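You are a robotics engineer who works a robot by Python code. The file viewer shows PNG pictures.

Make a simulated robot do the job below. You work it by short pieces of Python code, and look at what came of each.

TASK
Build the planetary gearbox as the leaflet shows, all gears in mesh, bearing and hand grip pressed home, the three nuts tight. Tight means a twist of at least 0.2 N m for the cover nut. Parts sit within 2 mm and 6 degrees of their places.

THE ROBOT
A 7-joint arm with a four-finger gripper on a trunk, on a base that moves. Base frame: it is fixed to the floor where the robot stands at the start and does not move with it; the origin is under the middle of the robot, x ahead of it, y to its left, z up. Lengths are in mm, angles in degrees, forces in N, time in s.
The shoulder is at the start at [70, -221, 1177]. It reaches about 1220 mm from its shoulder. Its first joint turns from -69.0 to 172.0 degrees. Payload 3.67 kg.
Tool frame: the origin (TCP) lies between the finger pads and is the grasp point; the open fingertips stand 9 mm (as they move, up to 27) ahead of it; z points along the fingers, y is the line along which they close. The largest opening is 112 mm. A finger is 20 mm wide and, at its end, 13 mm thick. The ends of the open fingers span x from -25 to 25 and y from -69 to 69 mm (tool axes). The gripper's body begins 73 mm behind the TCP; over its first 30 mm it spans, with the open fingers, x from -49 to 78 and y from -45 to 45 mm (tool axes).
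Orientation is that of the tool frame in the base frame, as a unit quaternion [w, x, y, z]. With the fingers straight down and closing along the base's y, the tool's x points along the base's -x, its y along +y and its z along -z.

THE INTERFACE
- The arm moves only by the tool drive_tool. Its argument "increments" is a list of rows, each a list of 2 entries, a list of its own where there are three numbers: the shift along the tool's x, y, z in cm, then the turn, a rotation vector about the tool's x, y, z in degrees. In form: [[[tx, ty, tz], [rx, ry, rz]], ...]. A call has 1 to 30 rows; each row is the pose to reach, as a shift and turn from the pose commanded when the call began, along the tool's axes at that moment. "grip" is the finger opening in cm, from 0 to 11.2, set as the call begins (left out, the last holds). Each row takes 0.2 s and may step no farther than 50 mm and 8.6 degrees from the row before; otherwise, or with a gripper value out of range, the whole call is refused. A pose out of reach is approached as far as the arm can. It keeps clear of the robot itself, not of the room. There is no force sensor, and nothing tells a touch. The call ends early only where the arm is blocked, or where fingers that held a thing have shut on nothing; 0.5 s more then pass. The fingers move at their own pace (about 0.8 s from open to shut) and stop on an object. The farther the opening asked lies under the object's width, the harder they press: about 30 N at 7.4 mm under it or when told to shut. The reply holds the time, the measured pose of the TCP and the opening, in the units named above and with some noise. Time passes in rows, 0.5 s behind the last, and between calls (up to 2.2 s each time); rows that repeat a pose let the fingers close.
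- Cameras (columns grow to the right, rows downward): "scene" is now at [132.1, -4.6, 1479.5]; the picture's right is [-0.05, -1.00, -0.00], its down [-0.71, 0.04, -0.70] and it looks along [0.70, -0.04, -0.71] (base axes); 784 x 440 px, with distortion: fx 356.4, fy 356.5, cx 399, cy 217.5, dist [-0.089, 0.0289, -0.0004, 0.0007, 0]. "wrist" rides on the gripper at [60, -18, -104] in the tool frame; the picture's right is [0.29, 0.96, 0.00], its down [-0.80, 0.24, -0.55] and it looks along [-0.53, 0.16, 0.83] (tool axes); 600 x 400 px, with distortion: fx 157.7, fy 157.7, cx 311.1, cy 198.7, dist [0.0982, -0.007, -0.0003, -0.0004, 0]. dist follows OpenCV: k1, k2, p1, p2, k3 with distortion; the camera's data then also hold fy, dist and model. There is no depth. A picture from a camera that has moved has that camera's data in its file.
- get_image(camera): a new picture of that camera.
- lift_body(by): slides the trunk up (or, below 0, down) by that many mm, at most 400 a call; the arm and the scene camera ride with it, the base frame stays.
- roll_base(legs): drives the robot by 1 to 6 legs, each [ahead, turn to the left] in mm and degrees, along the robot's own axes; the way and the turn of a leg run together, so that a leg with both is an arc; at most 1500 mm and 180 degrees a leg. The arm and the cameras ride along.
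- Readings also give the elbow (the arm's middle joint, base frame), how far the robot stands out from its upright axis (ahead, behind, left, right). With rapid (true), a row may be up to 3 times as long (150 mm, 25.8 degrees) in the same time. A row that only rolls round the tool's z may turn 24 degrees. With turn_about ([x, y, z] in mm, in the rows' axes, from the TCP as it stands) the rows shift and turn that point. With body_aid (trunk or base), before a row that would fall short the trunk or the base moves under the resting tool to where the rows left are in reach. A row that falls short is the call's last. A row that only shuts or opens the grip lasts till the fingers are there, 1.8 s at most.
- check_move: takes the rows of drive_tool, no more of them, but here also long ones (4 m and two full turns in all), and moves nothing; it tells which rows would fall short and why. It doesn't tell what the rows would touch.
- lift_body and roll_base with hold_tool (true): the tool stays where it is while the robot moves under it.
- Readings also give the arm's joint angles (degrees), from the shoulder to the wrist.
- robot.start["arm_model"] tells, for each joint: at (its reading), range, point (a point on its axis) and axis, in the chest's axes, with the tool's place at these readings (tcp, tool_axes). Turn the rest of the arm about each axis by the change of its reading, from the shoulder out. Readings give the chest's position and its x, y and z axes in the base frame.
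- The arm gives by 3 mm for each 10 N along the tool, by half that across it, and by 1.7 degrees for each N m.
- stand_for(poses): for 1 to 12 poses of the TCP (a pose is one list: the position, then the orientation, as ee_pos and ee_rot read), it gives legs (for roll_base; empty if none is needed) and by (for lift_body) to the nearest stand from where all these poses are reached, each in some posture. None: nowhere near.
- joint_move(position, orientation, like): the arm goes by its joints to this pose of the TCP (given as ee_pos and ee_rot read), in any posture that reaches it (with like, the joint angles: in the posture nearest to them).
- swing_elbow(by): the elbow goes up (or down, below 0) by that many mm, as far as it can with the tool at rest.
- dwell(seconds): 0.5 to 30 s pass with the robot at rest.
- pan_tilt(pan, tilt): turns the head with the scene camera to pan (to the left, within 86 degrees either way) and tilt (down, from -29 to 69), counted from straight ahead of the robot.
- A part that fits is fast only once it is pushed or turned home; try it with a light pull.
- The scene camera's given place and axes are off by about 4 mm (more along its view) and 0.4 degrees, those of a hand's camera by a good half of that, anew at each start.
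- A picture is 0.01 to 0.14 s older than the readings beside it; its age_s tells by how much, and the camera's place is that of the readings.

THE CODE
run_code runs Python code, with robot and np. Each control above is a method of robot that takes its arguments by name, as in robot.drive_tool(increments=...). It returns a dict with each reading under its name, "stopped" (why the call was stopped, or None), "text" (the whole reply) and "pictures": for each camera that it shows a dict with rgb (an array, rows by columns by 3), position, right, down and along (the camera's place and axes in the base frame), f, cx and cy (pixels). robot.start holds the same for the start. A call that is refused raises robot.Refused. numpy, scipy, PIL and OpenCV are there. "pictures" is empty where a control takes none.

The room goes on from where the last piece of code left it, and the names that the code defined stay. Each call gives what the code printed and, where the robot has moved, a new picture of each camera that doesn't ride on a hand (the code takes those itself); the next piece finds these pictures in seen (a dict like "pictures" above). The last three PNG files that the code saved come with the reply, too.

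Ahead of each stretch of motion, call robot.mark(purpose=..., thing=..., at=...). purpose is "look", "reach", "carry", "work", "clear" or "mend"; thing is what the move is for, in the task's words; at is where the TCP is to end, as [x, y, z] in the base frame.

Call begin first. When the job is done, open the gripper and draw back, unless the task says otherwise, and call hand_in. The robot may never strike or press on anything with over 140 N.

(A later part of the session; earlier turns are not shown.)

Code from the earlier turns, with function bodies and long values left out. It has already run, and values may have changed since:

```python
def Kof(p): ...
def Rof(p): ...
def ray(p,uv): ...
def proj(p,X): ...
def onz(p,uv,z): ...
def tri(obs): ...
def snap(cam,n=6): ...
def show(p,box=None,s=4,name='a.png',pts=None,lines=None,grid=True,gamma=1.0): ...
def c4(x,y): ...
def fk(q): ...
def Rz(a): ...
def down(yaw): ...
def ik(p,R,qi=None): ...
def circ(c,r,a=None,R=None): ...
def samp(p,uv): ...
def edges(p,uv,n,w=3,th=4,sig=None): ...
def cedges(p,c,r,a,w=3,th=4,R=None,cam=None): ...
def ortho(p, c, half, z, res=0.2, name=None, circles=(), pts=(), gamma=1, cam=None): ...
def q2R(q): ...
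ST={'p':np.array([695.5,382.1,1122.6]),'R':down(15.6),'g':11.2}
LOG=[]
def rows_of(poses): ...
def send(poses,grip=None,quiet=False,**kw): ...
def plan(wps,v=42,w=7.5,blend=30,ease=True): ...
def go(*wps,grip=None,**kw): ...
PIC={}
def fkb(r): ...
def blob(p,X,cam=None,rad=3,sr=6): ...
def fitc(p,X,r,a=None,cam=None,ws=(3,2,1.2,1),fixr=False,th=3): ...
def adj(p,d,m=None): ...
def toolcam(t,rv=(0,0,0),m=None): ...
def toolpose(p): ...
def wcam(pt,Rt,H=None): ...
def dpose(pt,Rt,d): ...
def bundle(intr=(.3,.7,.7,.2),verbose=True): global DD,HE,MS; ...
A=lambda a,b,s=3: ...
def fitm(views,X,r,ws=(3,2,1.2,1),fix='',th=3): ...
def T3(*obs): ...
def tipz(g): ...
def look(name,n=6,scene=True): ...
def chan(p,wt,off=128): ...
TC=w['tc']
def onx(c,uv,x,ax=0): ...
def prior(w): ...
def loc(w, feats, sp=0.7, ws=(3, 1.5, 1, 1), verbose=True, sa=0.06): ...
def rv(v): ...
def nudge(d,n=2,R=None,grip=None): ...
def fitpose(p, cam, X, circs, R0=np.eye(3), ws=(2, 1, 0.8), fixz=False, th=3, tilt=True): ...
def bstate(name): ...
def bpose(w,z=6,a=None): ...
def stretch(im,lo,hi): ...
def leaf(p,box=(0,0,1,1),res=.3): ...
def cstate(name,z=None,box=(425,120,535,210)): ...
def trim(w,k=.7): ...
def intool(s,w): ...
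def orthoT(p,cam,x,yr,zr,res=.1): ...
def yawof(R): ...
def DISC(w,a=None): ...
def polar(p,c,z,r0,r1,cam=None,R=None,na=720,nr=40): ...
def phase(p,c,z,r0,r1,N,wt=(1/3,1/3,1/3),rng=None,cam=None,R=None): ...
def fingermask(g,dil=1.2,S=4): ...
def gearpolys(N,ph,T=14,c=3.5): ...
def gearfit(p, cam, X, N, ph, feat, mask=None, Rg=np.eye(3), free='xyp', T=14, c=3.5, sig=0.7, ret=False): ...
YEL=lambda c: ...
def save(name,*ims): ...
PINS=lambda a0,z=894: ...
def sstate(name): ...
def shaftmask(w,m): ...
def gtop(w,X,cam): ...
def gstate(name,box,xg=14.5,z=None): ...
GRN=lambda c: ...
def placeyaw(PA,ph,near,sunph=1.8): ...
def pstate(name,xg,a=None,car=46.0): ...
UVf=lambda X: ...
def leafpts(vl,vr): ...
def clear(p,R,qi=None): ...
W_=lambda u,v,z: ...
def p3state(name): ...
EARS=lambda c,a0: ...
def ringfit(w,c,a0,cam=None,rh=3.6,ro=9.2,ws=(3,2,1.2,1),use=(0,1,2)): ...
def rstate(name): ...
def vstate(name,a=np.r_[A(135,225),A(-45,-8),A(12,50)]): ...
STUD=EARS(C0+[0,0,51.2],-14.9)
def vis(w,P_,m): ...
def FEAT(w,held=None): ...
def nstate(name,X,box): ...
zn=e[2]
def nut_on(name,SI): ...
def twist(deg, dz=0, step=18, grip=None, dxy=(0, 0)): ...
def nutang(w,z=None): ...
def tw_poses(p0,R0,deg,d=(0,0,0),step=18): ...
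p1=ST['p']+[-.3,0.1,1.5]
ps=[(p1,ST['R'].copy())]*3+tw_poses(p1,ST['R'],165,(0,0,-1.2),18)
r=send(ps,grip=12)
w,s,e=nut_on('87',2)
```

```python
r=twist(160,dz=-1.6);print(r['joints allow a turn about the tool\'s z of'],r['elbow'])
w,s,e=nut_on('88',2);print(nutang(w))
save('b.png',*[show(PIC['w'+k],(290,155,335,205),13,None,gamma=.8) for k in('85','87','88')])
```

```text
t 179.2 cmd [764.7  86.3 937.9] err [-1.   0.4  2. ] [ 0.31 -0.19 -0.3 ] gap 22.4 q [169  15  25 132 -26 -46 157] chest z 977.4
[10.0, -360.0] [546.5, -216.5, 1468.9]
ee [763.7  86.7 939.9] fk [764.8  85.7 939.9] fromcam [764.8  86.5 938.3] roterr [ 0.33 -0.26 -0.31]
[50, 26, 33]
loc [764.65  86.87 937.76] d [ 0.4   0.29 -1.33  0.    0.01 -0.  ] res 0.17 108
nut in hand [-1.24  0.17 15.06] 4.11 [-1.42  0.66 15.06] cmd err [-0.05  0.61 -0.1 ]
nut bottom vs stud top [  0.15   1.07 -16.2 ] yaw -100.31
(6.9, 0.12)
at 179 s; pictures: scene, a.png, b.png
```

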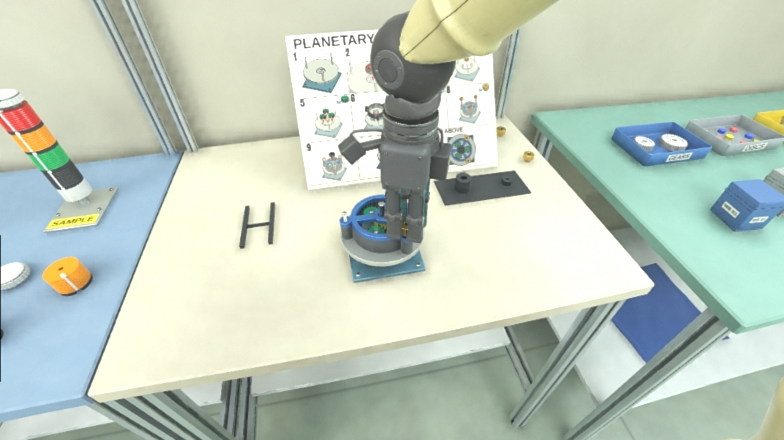

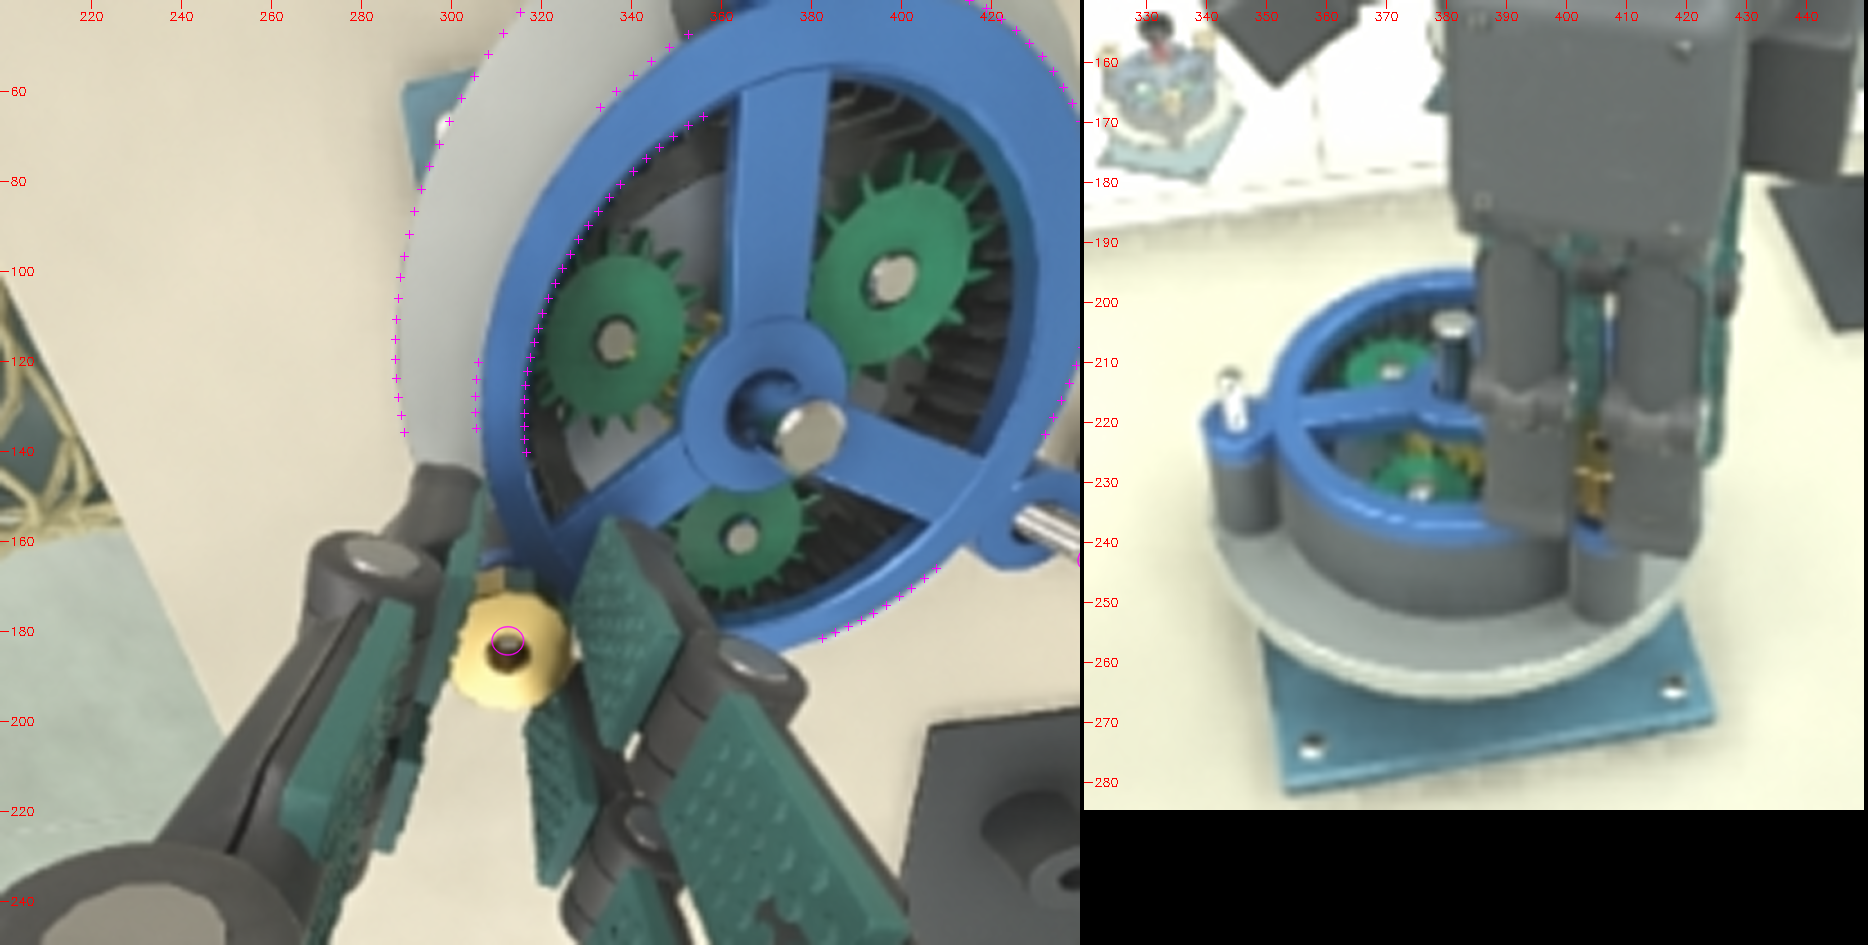

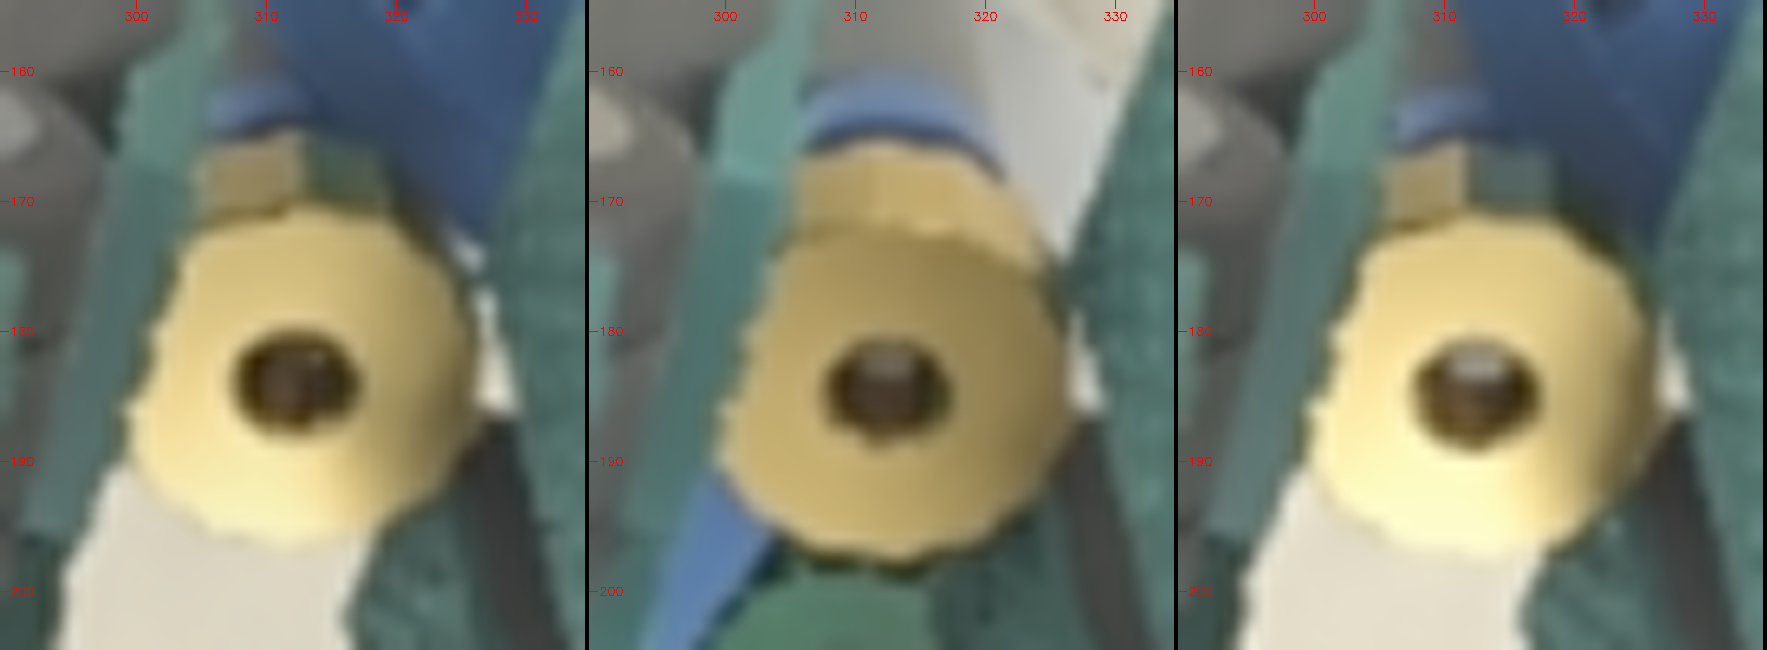

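```python
ps=[(ST['p'].copy(),ST['R'].copy())]+tw_poses(ST['p'],ST['R'],-330,(0,0,2.0),22)
r=send(ps,grip=33)
w,s,e=nut_on('89',2)
p1=ST['p'].copy()
ps=[(p1,ST['R'].copy())]*2+tw_poses(p1,ST['R'],105,(0,0,-0.6),16)
r=send(ps,grip=12);print(r['joints allow a turn about the tool\'s z of'],r['elbow'])
w,s,e=nut_on('90',2);print(nutang(w))
save('b.png',*[show(PIC['w'+k],(290,155,335,205),13,None,gamma=.8) for k in('88','89','90')])
```

```text
t 183.2 cmd [764.7  86.3 939.9] err [ 0.1 -0.3  0.9] [ 0.15 -0.06  0.05] gap 33.4 q [ 123   48   80  132  -64  -86 -133] chest z 977.9
ee [764.8  86.  940.8] fk [764.7  85.3 941. ] fromcam [764.7  86.8 939.8] roterr [ 0.1  -0.12  0.09]
[51, 0, 23]
loc [765.12  86.25 939.16] d [ 0.35 -0.14 -1.16 -0.02 -0.01 -0.  ] res 0.1 73
nut in hand [-0.91 -0.67 15.06] 4.0 [-0.93  0.15 15.06] cmd err [ 0.42 -0.   -0.7 ]
nut bottom vs stud top [  0.56   0.3  -14.8 ] yaw -129.92
t 186.0 cmd [764.7  86.3 939.3] err [-0.7 -0.6  0.9] [ 0.15  0.05 -0.18] gap 22.1 q [136  45  66 132 -60 -78 -32] chest z 976.6
[240.0, -150.0] [755.4, -388.6, 1244.7]
ee [764.   85.7 940.2] fk [764.2  85.9 940.2] fromcam [765.2  86.8 938.7] roterr [ 0.11 -0.   -0.23]
[27, 22, 22]
loc [764.24  86.08 938.49] d [-0.37 -0.15 -0.95 -0.03  0.    0.  ] res 0.23 70
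nut in hand [-1.04  0.19 15.06] 4.05 [-1.5   0.22 15.06] cmd err [-0.45 -0.17 -0.77]
nut bottom vs stud top [ -0.4    0.12 -15.47] yaw 124.77
(-1.1, 0.04)
at 186 s; pictures: scene, a.png, b.png
```

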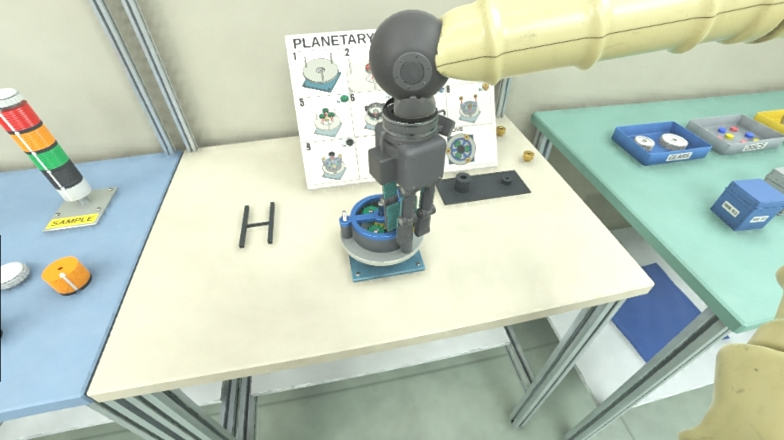

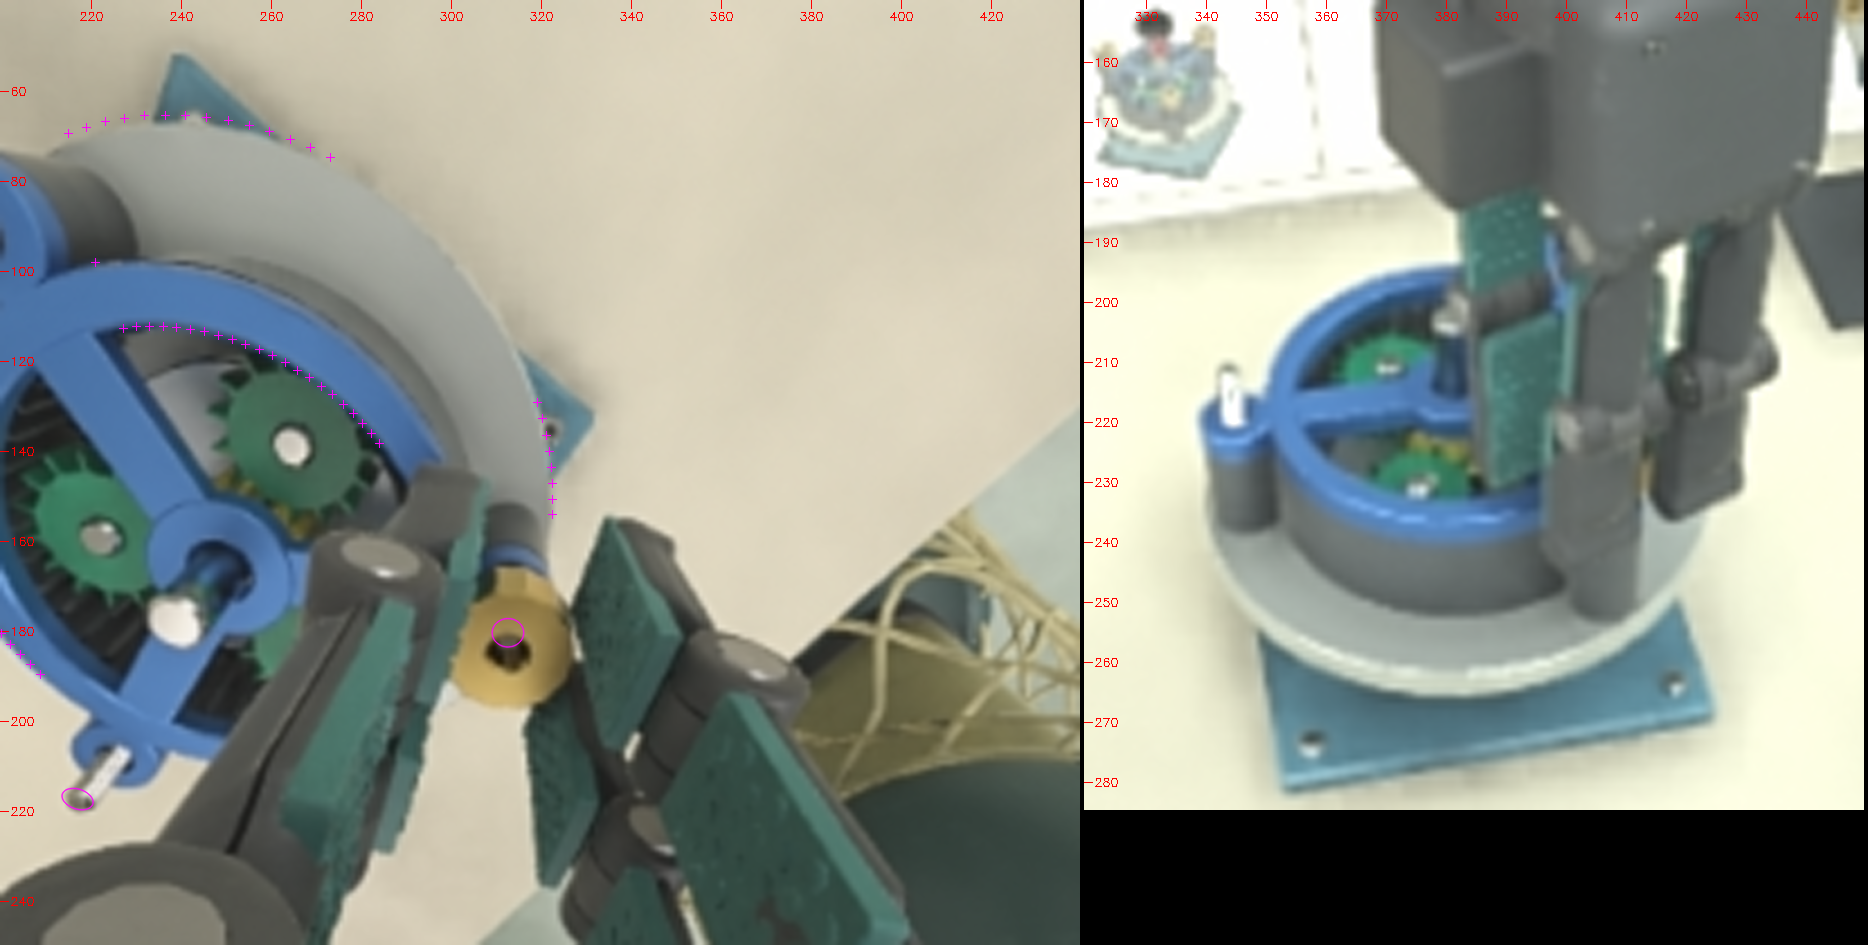

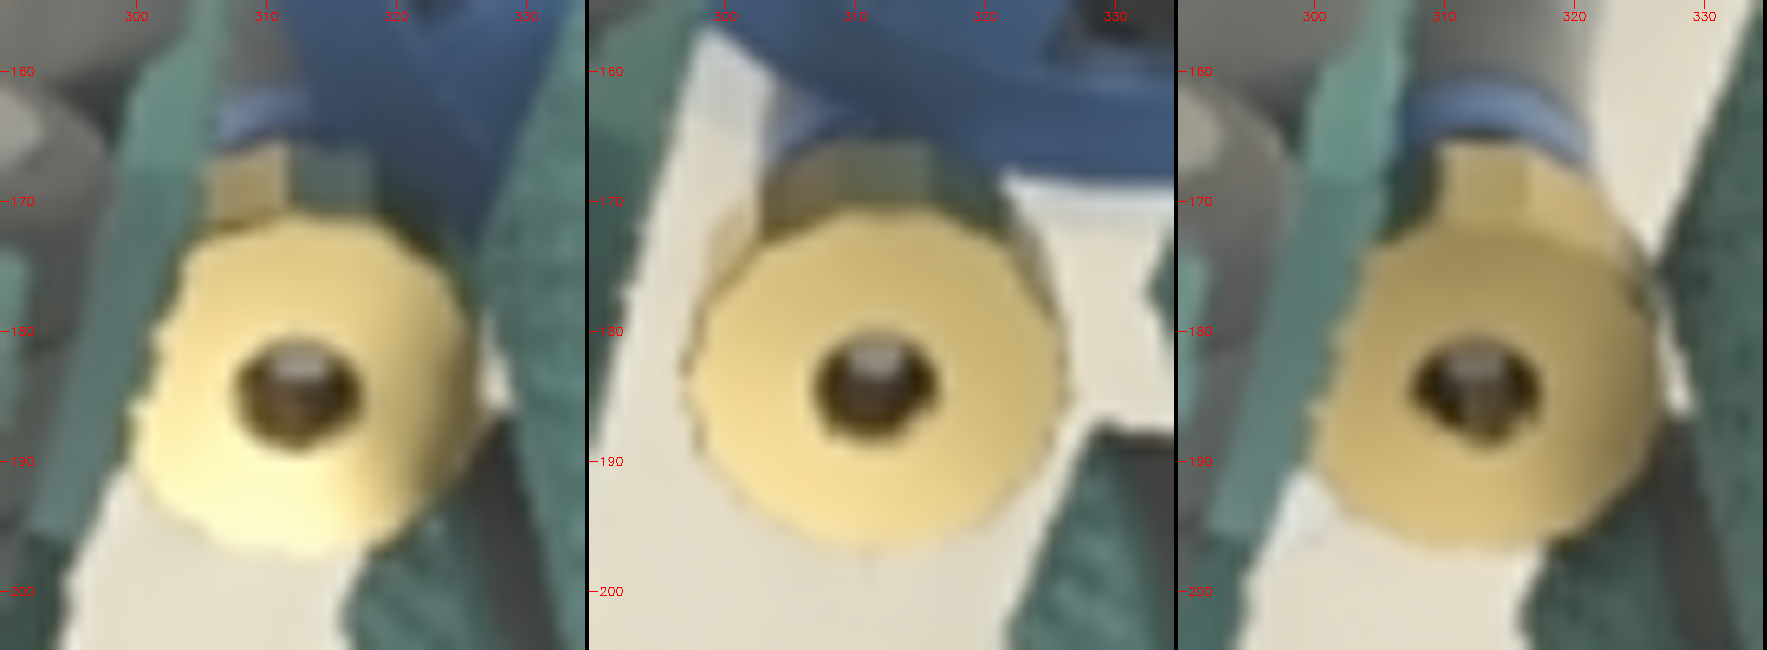

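```python
def nutang(w,z=None,N=14):
    z=zn if z is None else z
    c=fitc(w,[-.8,0,z],3.8,cam=TC,ws=(2,1.2,1))[0]
    a=np.arange(130,232,2.5);aa,e,n=cedges(chan(w,[1,0,-1]),c,11.9,a,2,2.5,cam=TC)
    P=np.array([onz(TC,q,z) for q in e]).reshape(-1,3);rr=np.linalg.norm(P[:,:2]-c[:2],axis=1);t=np.arctan2(P[:,1]-c[1],P[:,0]-c[0])
    M=np.c_[np.ones_like(t),np.cos(t),np.sin(t),np.cos(N*t),np.sin(N*t)];x=np.linalg.lstsq(M,rr,rcond=None)[0]
    return round(float(np.degrees(np.arctan2(x[4],x[3]))/N),1),round(float(np.hypot(x[3],x[4])),2)
r=twist(90,dz=-.8,step=16)
w,s,e=nut_on('91',2);print([nutang(PIC['w'+k]) for k in('85','86','87','88','89','90','91')])
save('b.png',*[show(PIC['w'+k],(290,155,335,205),13,None,gamma=.8) for k in('89','90','91')])
```

```text
t 187.8 cmd [764.7  86.3 938.5] err [-0.8 -0.5  1.4] [-0.03  0.11 -0.45] gap 22.1 q [148  39  51 132 -54 -68  51] chest z 977.8
ee [763.9  85.8 939.9] fk [763.3  86.5 939.9] fromcam [764.9  85.3 938.9] roterr [ 0.09  0.16 -0.48]
[1, 0, 0]
Traceback (most recent call last):
  File "code106", line 9, in <module>
    w,s,e=nut_on('91',2);print([nutang(PIC['w'+k]) for k in('85','86','87','88','89','90','91')])
          ~~~~~~^^^^^^^^
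  File "code92", line 19, in nut_on
    pt,Rt=loc(w,F)
          ~~~^^^^^
  File "code21", line 14, in loc
    s=least_squares(f,d);d=s.x
  File "code21", line 11, in f
    cam=wcam(*dpose(p0,R0,d));e=np.concatenate([((proj(cam,circ(c,r,aa))-e)*n).sum(1) for c,r,aa,e,n in E])
                                ~~~~~~~~~~~~~~^^^^^^^^^^^^^^^^^^^^^^^^^^^^^^^^^^^^^^^^^^^^^^^^^^^^^^^^^^^^^
ValueError: need at least one array to concatenate
at 188 s; pictures: scene
```

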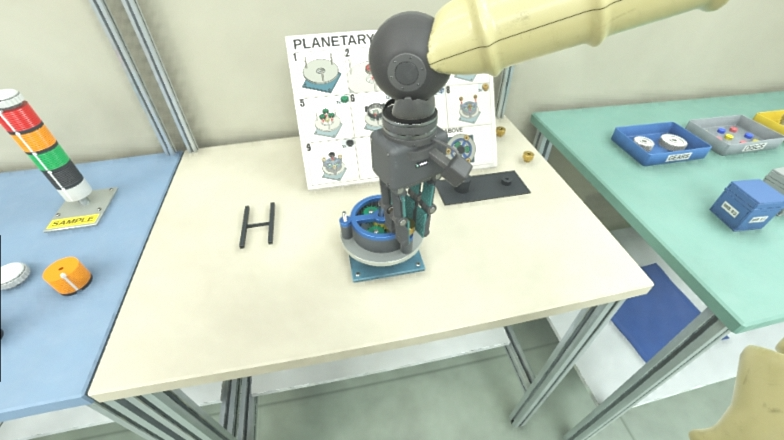

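```python
print([nutang(PIC['w'+k]) for k in('85','86','87','88','89','90','91')])
save('b.png',*[show(PIC['w'+k],(290,155,335,205),13,None,gamma=.8) for k in('89','90','91')])
save('a.png',show(PIC['w91'],(200,100,440,310),4.5,None),show(PIC['s91'],(320,150,450,285),6,None))
for l in LOG[-12:]: print(l[0],round(yawof(l[2])),np.round(l[3],1),np.round(l[4],2),l[5])
```

```text
[(11.2, 0.14), (5.4, 0.07), (5.6, 0.16), (6.9, 0.16), (-2.1, 0.11), (3.8, 0.04), (6.7, 0.03)]
162.5 -115 [-0.6 -0.5  0.8] [ 0.06 -0.1  -0.  ] 22.4
163.1 -115 [-0.6 -0.1  3.8] [ 0.06 -0.1  -0.  ] 22.4
165.7 65 [-1.6  0.6  3.6] [ 0.06 -0.1  -0.07] 22.4
167.2 -25 [-1.6  1.1  3.3] [0.14 0.09 0.29] 22.4
168.5 -70 [-1.5  0.   2.8] [0.16 0.03 0.2 ] 22.4
169.6 -105 [-1.3 -0.1  3. ] [ 0.09  0.07 -0.11] 22.4
173.6 -135 [-1.1 -1.   0.7] [ 0.24 -0.27  0.18] 32.3
176.8 60 [-1.2  0.2  0.9] [ 0.16 -0.04 -0.16] 22.4
179.2 -100 [-1.   0.4  2. ] [ 0.31 -0.19 -0.3 ] 22.4
183.2 -130 [ 0.1 -0.3  0.9] [ 0.15 -0.06  0.05] 33.4
186.0 125 [-0.7 -0.6  0.9] [ 0.15  0.05 -0.18] 22.1
187.8 35 [-0.8 -0.5  1.4] [-0.03  0.11 -0.45] 22.1
at 188 s; pictures: b.png, a.png
```

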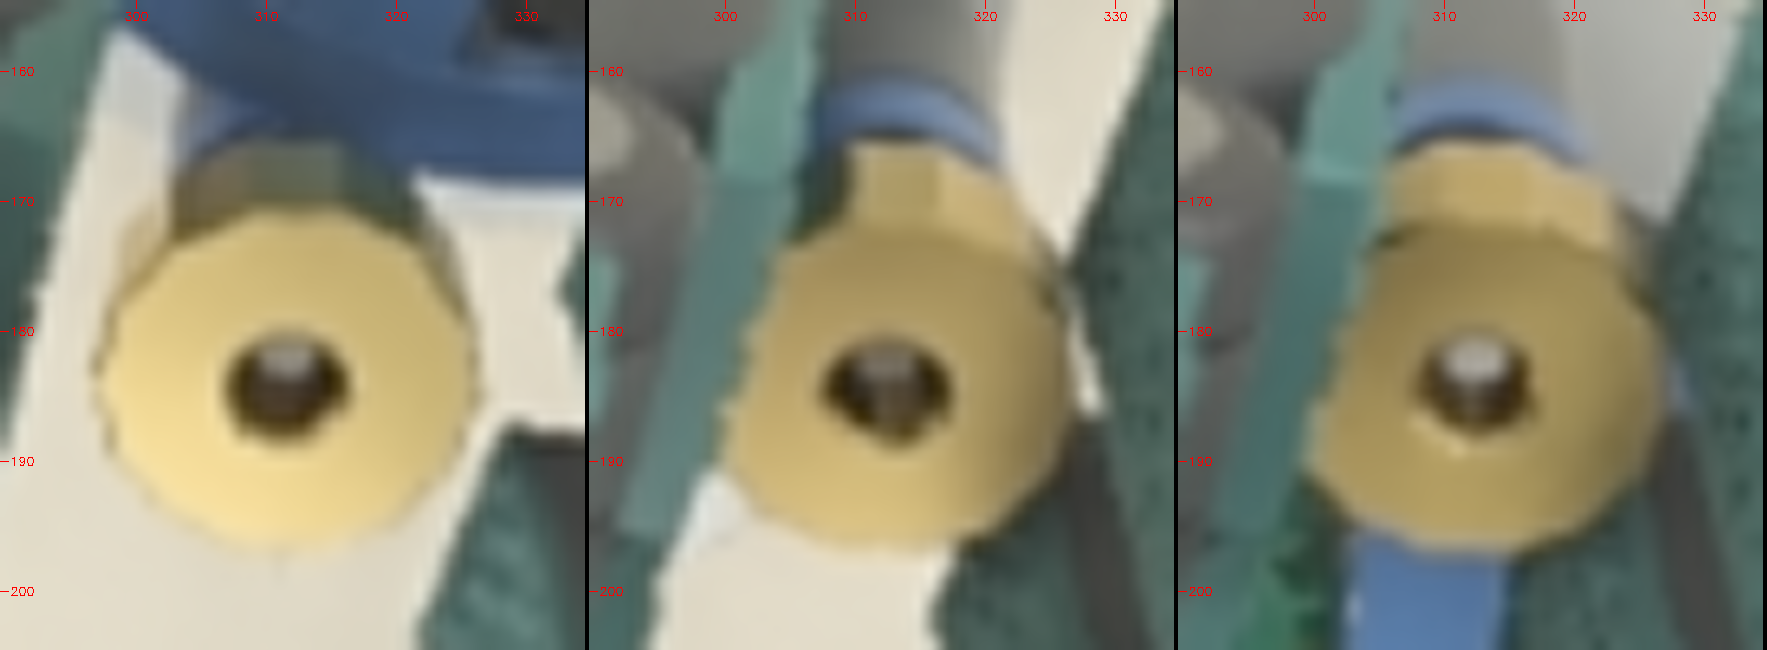

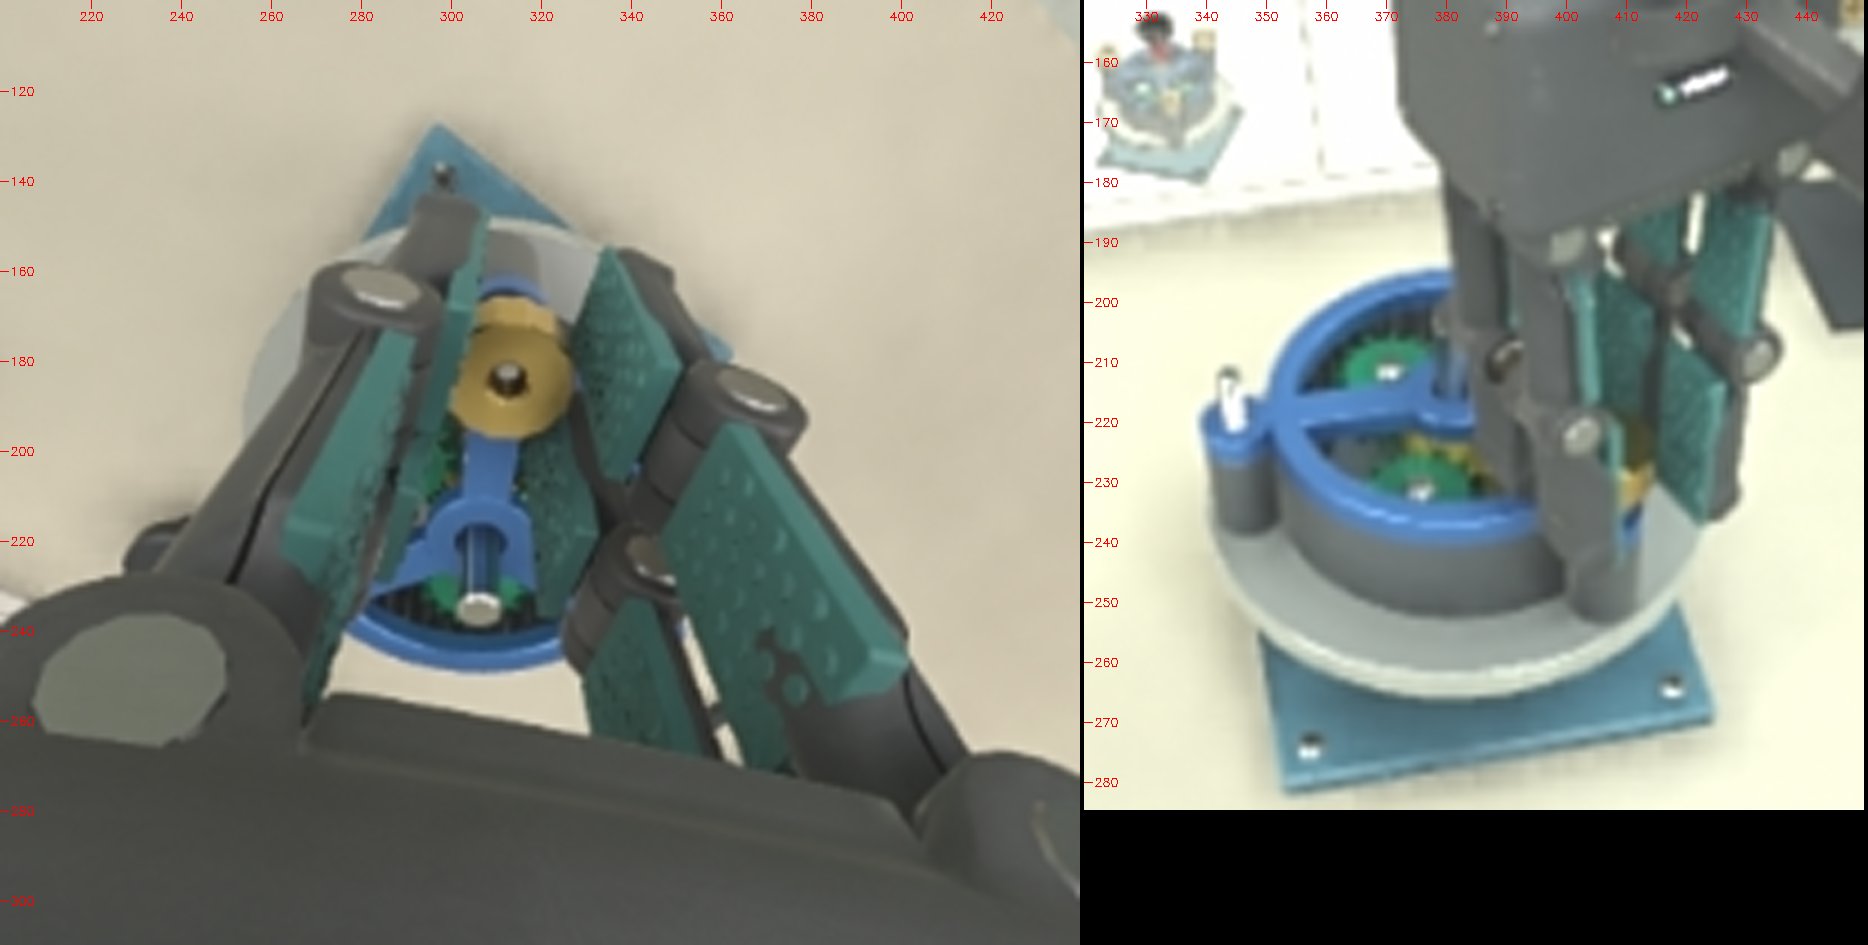

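```python
def nlook(name,prev=(),SI=None):
    w,s=look(name);F=[x for x in FEAT(w,[(12.3,zn,zn+13)]) if len(x[3])>3]
    if F and sum(len(x[3]) for x in F)>15: pt,Rt=loc(w,F);print('cmd err',np.round(pt-ST['p'],2))
    save('b.png',*[show(PIC['w'+k],(290,155,335,205),13,None,gamma=.8) for k in list(prev)+[name]])
    return w,s
r=twist(116,dz=-.8,step=16);print(r['joints allow a turn about the tool\'s z of'])
w,s=nlook('92',['90','91'])
```

```text
t 189.9 cmd [764.7  86.3 937.7] err [0.  0.1 0.2] [ 0.    0.   -0.56] gap 22.1 q [166  21  29 132 -33 -50 146] chest z 975.9
[30.0, -350.0]
ee [764.7  86.4 937.9] fk [764.   87.3 938.8] fromcam [763.9  86.8 938.5] roterr [ 0.05 -0.   -0.45]
loc [764.25  87.08 937.14] d [-0.03  0.46 -1.04  0.    0.02  0.  ] res 0.17 92
cmd err [-0.45  0.83 -0.53]
at 190 s; pictures: scene, b.png
```

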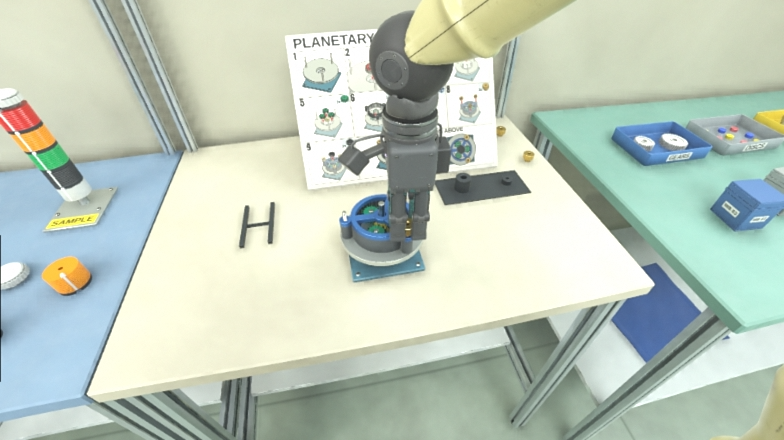

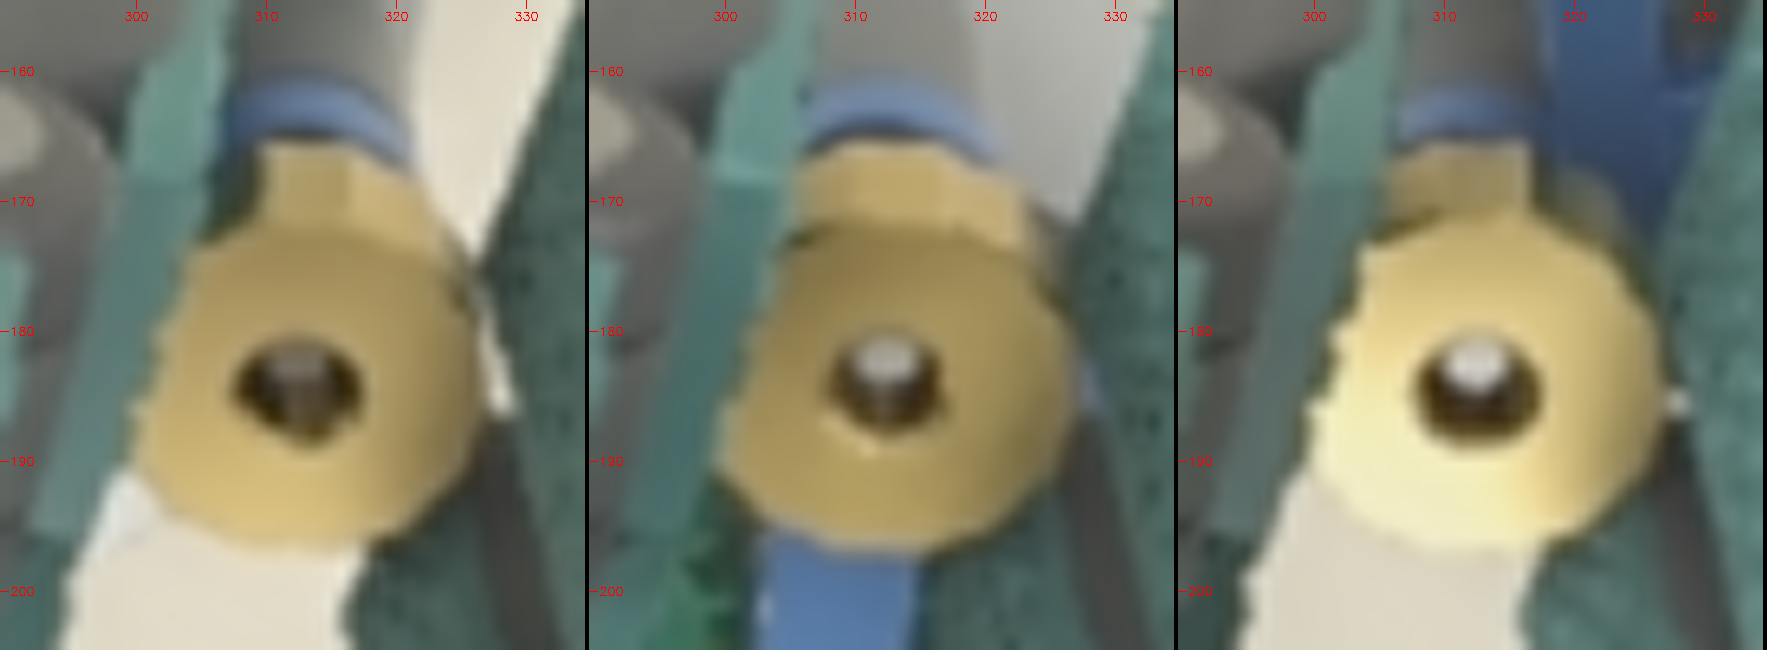

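```python
ps=[(ST['p'].copy(),ST['R'].copy())]+tw_poses(ST['p'],ST['R'],-308.6,(0,0,0.8),22)
r=send(ps,grip=33)
w,s=nlook('93',['92'])
p1=ST['p'].copy()
ps=[(p1,ST['R'].copy())]+tw_poses(p1,ST['R'],116,(0,0,-0.7),16)
r=send(ps,grip=12);print(r['joints allow a turn about the tool\'s z of'],r['elbow'])
w,s=nlook('94',['92','93'])
save('a.png',*[show(PIC['s'+k],(380,205,425,255),13,None,gamma=.8) for k in('86','89','93')])
```

```text
t 193.9 cmd [764.7  86.3 938.5] err [ 1.3 -0.7  0.4] [0.  0.  0.2] gap 33.2 q [ 122   48   80  132  -64  -86 -131] chest z 977.9
ee [766.   85.6 938.9] fk [766.2  84.4 939.8] fromcam [766.9  85.4 938.9] roterr [ 0.02 -0.08  0.14]
loc [766.07  85.95 938.28] d [-0.4   0.45 -0.64 -0.01 -0.01  0.  ] res 0.1 73
cmd err [ 1.37 -0.31 -0.18]
t 196.7 cmd [764.7  86.3 937.8] err [-1.   0.5  0.6] [ 0.09 -0.06 -0.09] gap 22.2 q [136  45  64 132 -60 -77 -19] chest z 976.8
[230.0, -160.0] [748.6, -389.0, 1250.5]
ee [763.7  86.8 938.4] fk [765.4  86.6 939.3] fromcam [765.2  86.2 938.2] roterr [ 0.16 -0.05 -0.18]
loc [764.11  86.04 937.35] d [-0.35 -0.44 -0.95 -0.02  0.   -0.  ] res 0.11 63
cmd err [-0.59 -0.22 -0.41]
at 197 s; pictures: scene, b.png, a.png
```

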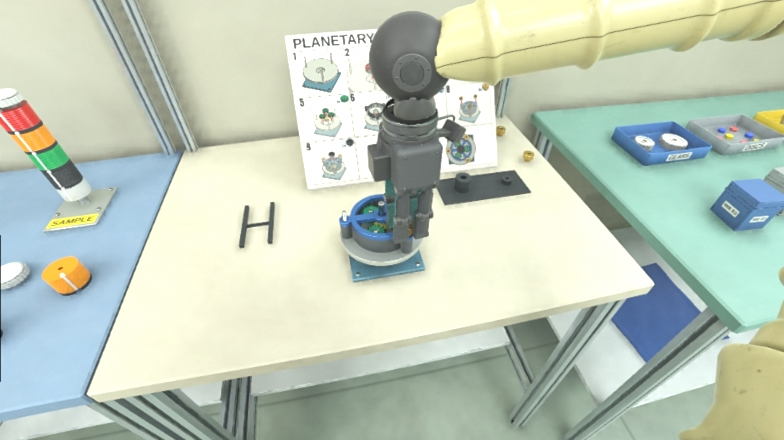

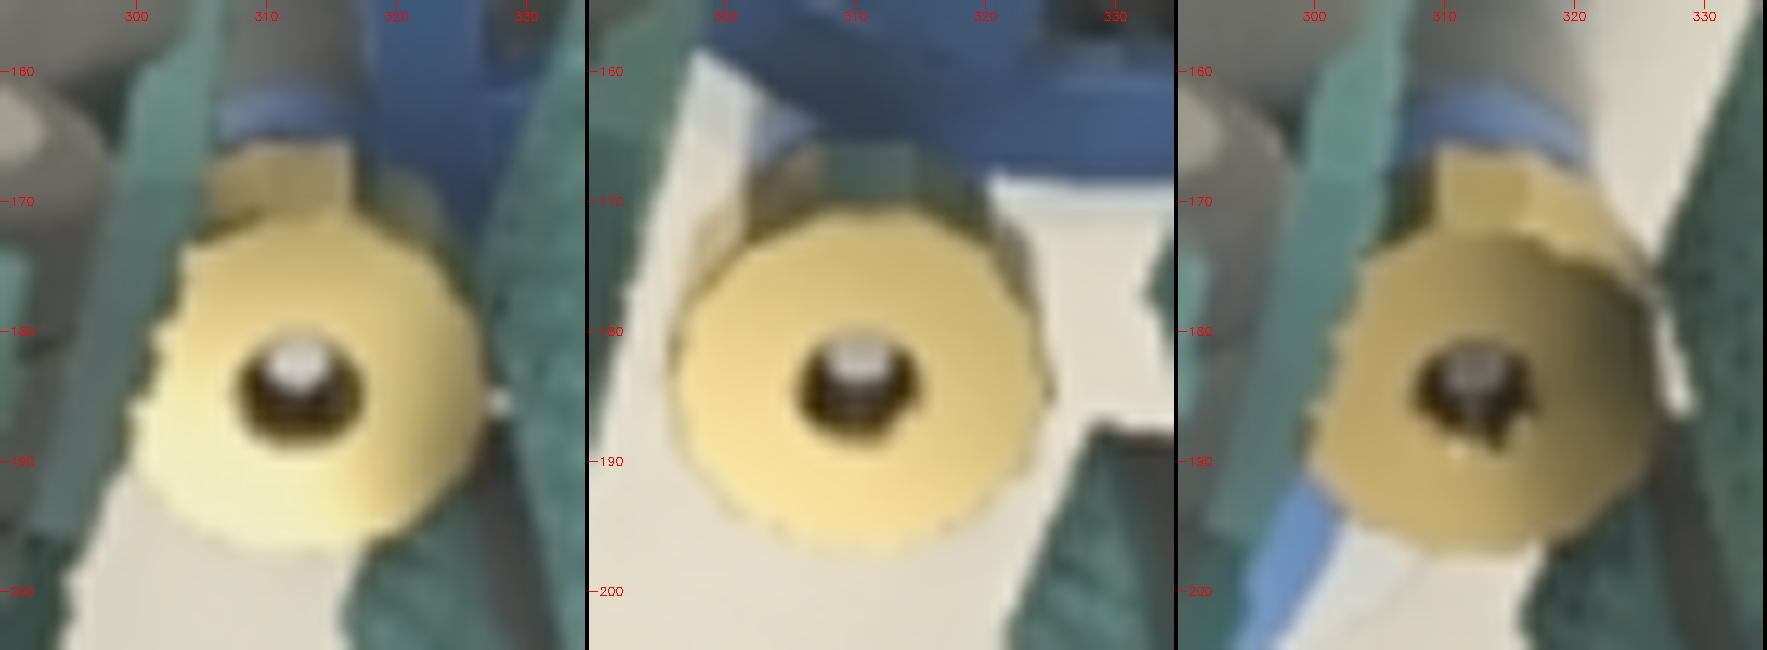

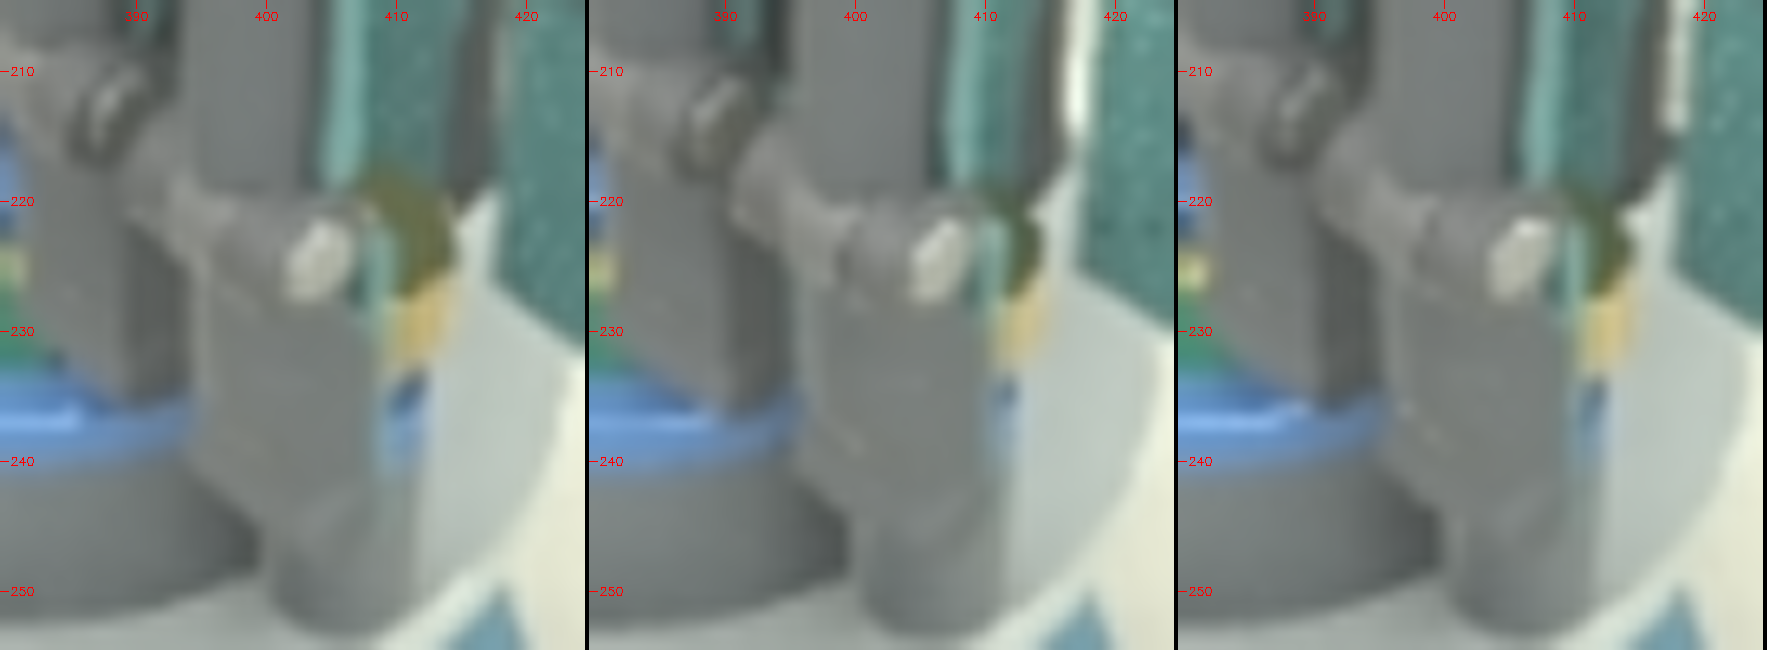

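```python
def nutz(w,SI,r=11.9):
    yw=yawof(w['tp'][1]);out=[]
    for z in(922,926):
        o=fitc(chan(w,[1,0,-1]),[STUD[SI][0],STUD[SI][1],z],r,A(-80,80)+yw-17,cam=w['cam'],ws=(3,2,1.2,1))
        h=fitc(w,o[0],3.9,cam=w['cam'],ws=(2,1.2,1))
        d=w['cam']['position'][:2]-STUD[SI][:2];d/=np.linalg.norm(d)
        out.append(((o[0][:2]-STUD[SI][:2])@d,o[1],(h[0][:2]-STUD[SI][:2])@d,np.cross(np.r_[d,0],np.r_[o[0][:2]-STUD[SI][:2],0])[2]))
    out=np.array(out);t=-out[0,0]/(out[1,0]-out[0,0])
    return round(922+4*t,2),np.round(out[0]+t*(out[1]-out[0]),2)
for k in('81','85','86','88','89','92','93','94'): print(k,nutz(PIC['w'+k],2))
```

```text
81 (np.float64(929.12), array([ 0.  , 10.38,  1.82,  0.52]))
85 (np.float64(926.78), array([ 0.  , 10.54,  1.48,  0.51]))
86 (np.float64(925.48), array([ 0.  , 11.91, -0.08,  0.51]))
88 (np.float64(926.74), array([ 0.  , 10.37,  1.89,  0.26]))
89 (np.float64(924.77), array([ 0.  , 11.9 ,  0.13,  0.44]))
92 (np.float64(925.13), array([ 0.  , 10.61,  1.81,  0.24]))
93 (np.float64(924.02), array([ 0.  , 11.78,  0.48,  0.62]))
94 (np.float64(928.62), array([ 0.  ,  9.97,  2.31, -0.46]))
at 197 s; pictures: none, as the robot has not moved
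```

```python
r=twist(116,dz=-.5,step=16);print(r['joints allow a turn about the tool\'s z of'])
w,s=nlook('95',['93','94'])
```

```text
t 198.9 cmd [764.7  86.3 937.3] err [-1.5  0.9  0.7] [ 0.11 -0.12 -0.3 ] gap 22.2 q [154  35  45 132 -50 -62  86] chest z 977.1
[110.0, -280.0]
ee [763.2  87.2 938. ] fk [763.7  85.5 938. ] fromcam [763.9  86.5 938.1] roterr [ 0.1  -0.09 -0.37]
loc [763.65  87.19 936.95] d [ 0.12  0.34 -1.11 -0.01  0.    0.  ] res 0.1 36
cmd err [-1.05  0.94 -0.31]
at 199 s; pictures: scene, b.png
```

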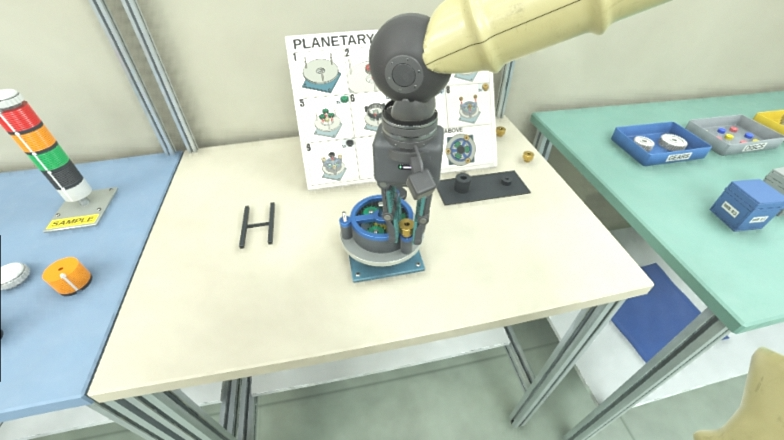

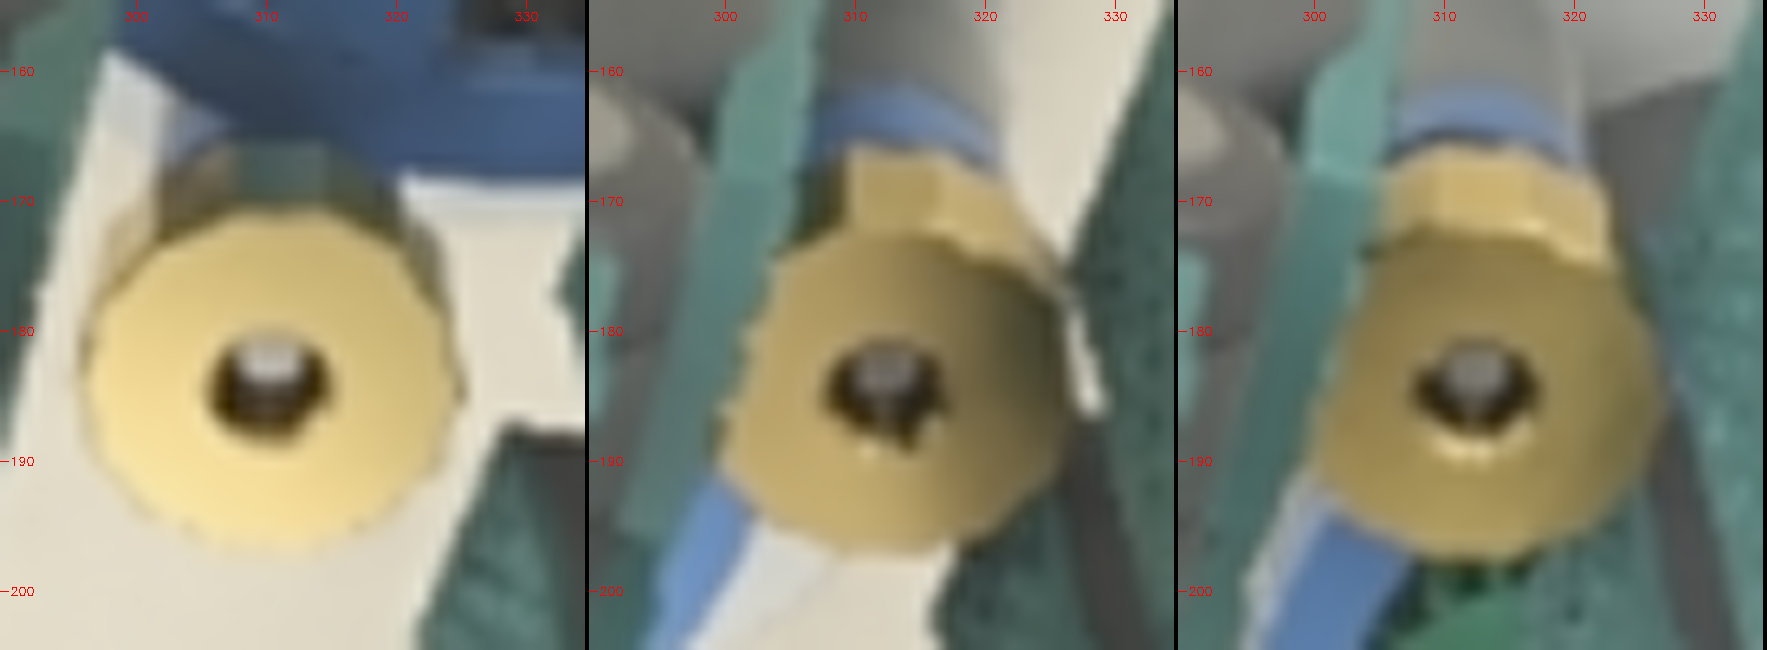

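```python
save('a.png',show(PIC['s95'],(380,205,430,260),16,None,gamma=.8))
r=twist(90,dz=-.3,step=16);print(r['joints allow a turn about the tool\'s z of'])
w,s=nlook('96',['94','95'])
```

```text
t 200.6 cmd [764.7  86.3 937. ] err [-0.6 -0.1  2.1] [ 0.4  -0.1  -0.38] gap 22.2 q [167  19  27 132 -30 -48 156] chest z 977.4
[20.0, -360.0]
ee [764.1  86.2 939.1] fk [764.1  86.1 938. ] fromcam [764.   86.9 937.8] roterr [ 0.31 -0.06 -0.43]
loc [764.41  87.11 936.15] d [ 0.38  0.58 -2.29 -0.01  0.01  0.  ] res 0.16 103
cmd err [-0.29  0.85 -0.81]
at 201 s; pictures: scene, a.png, b.png
```

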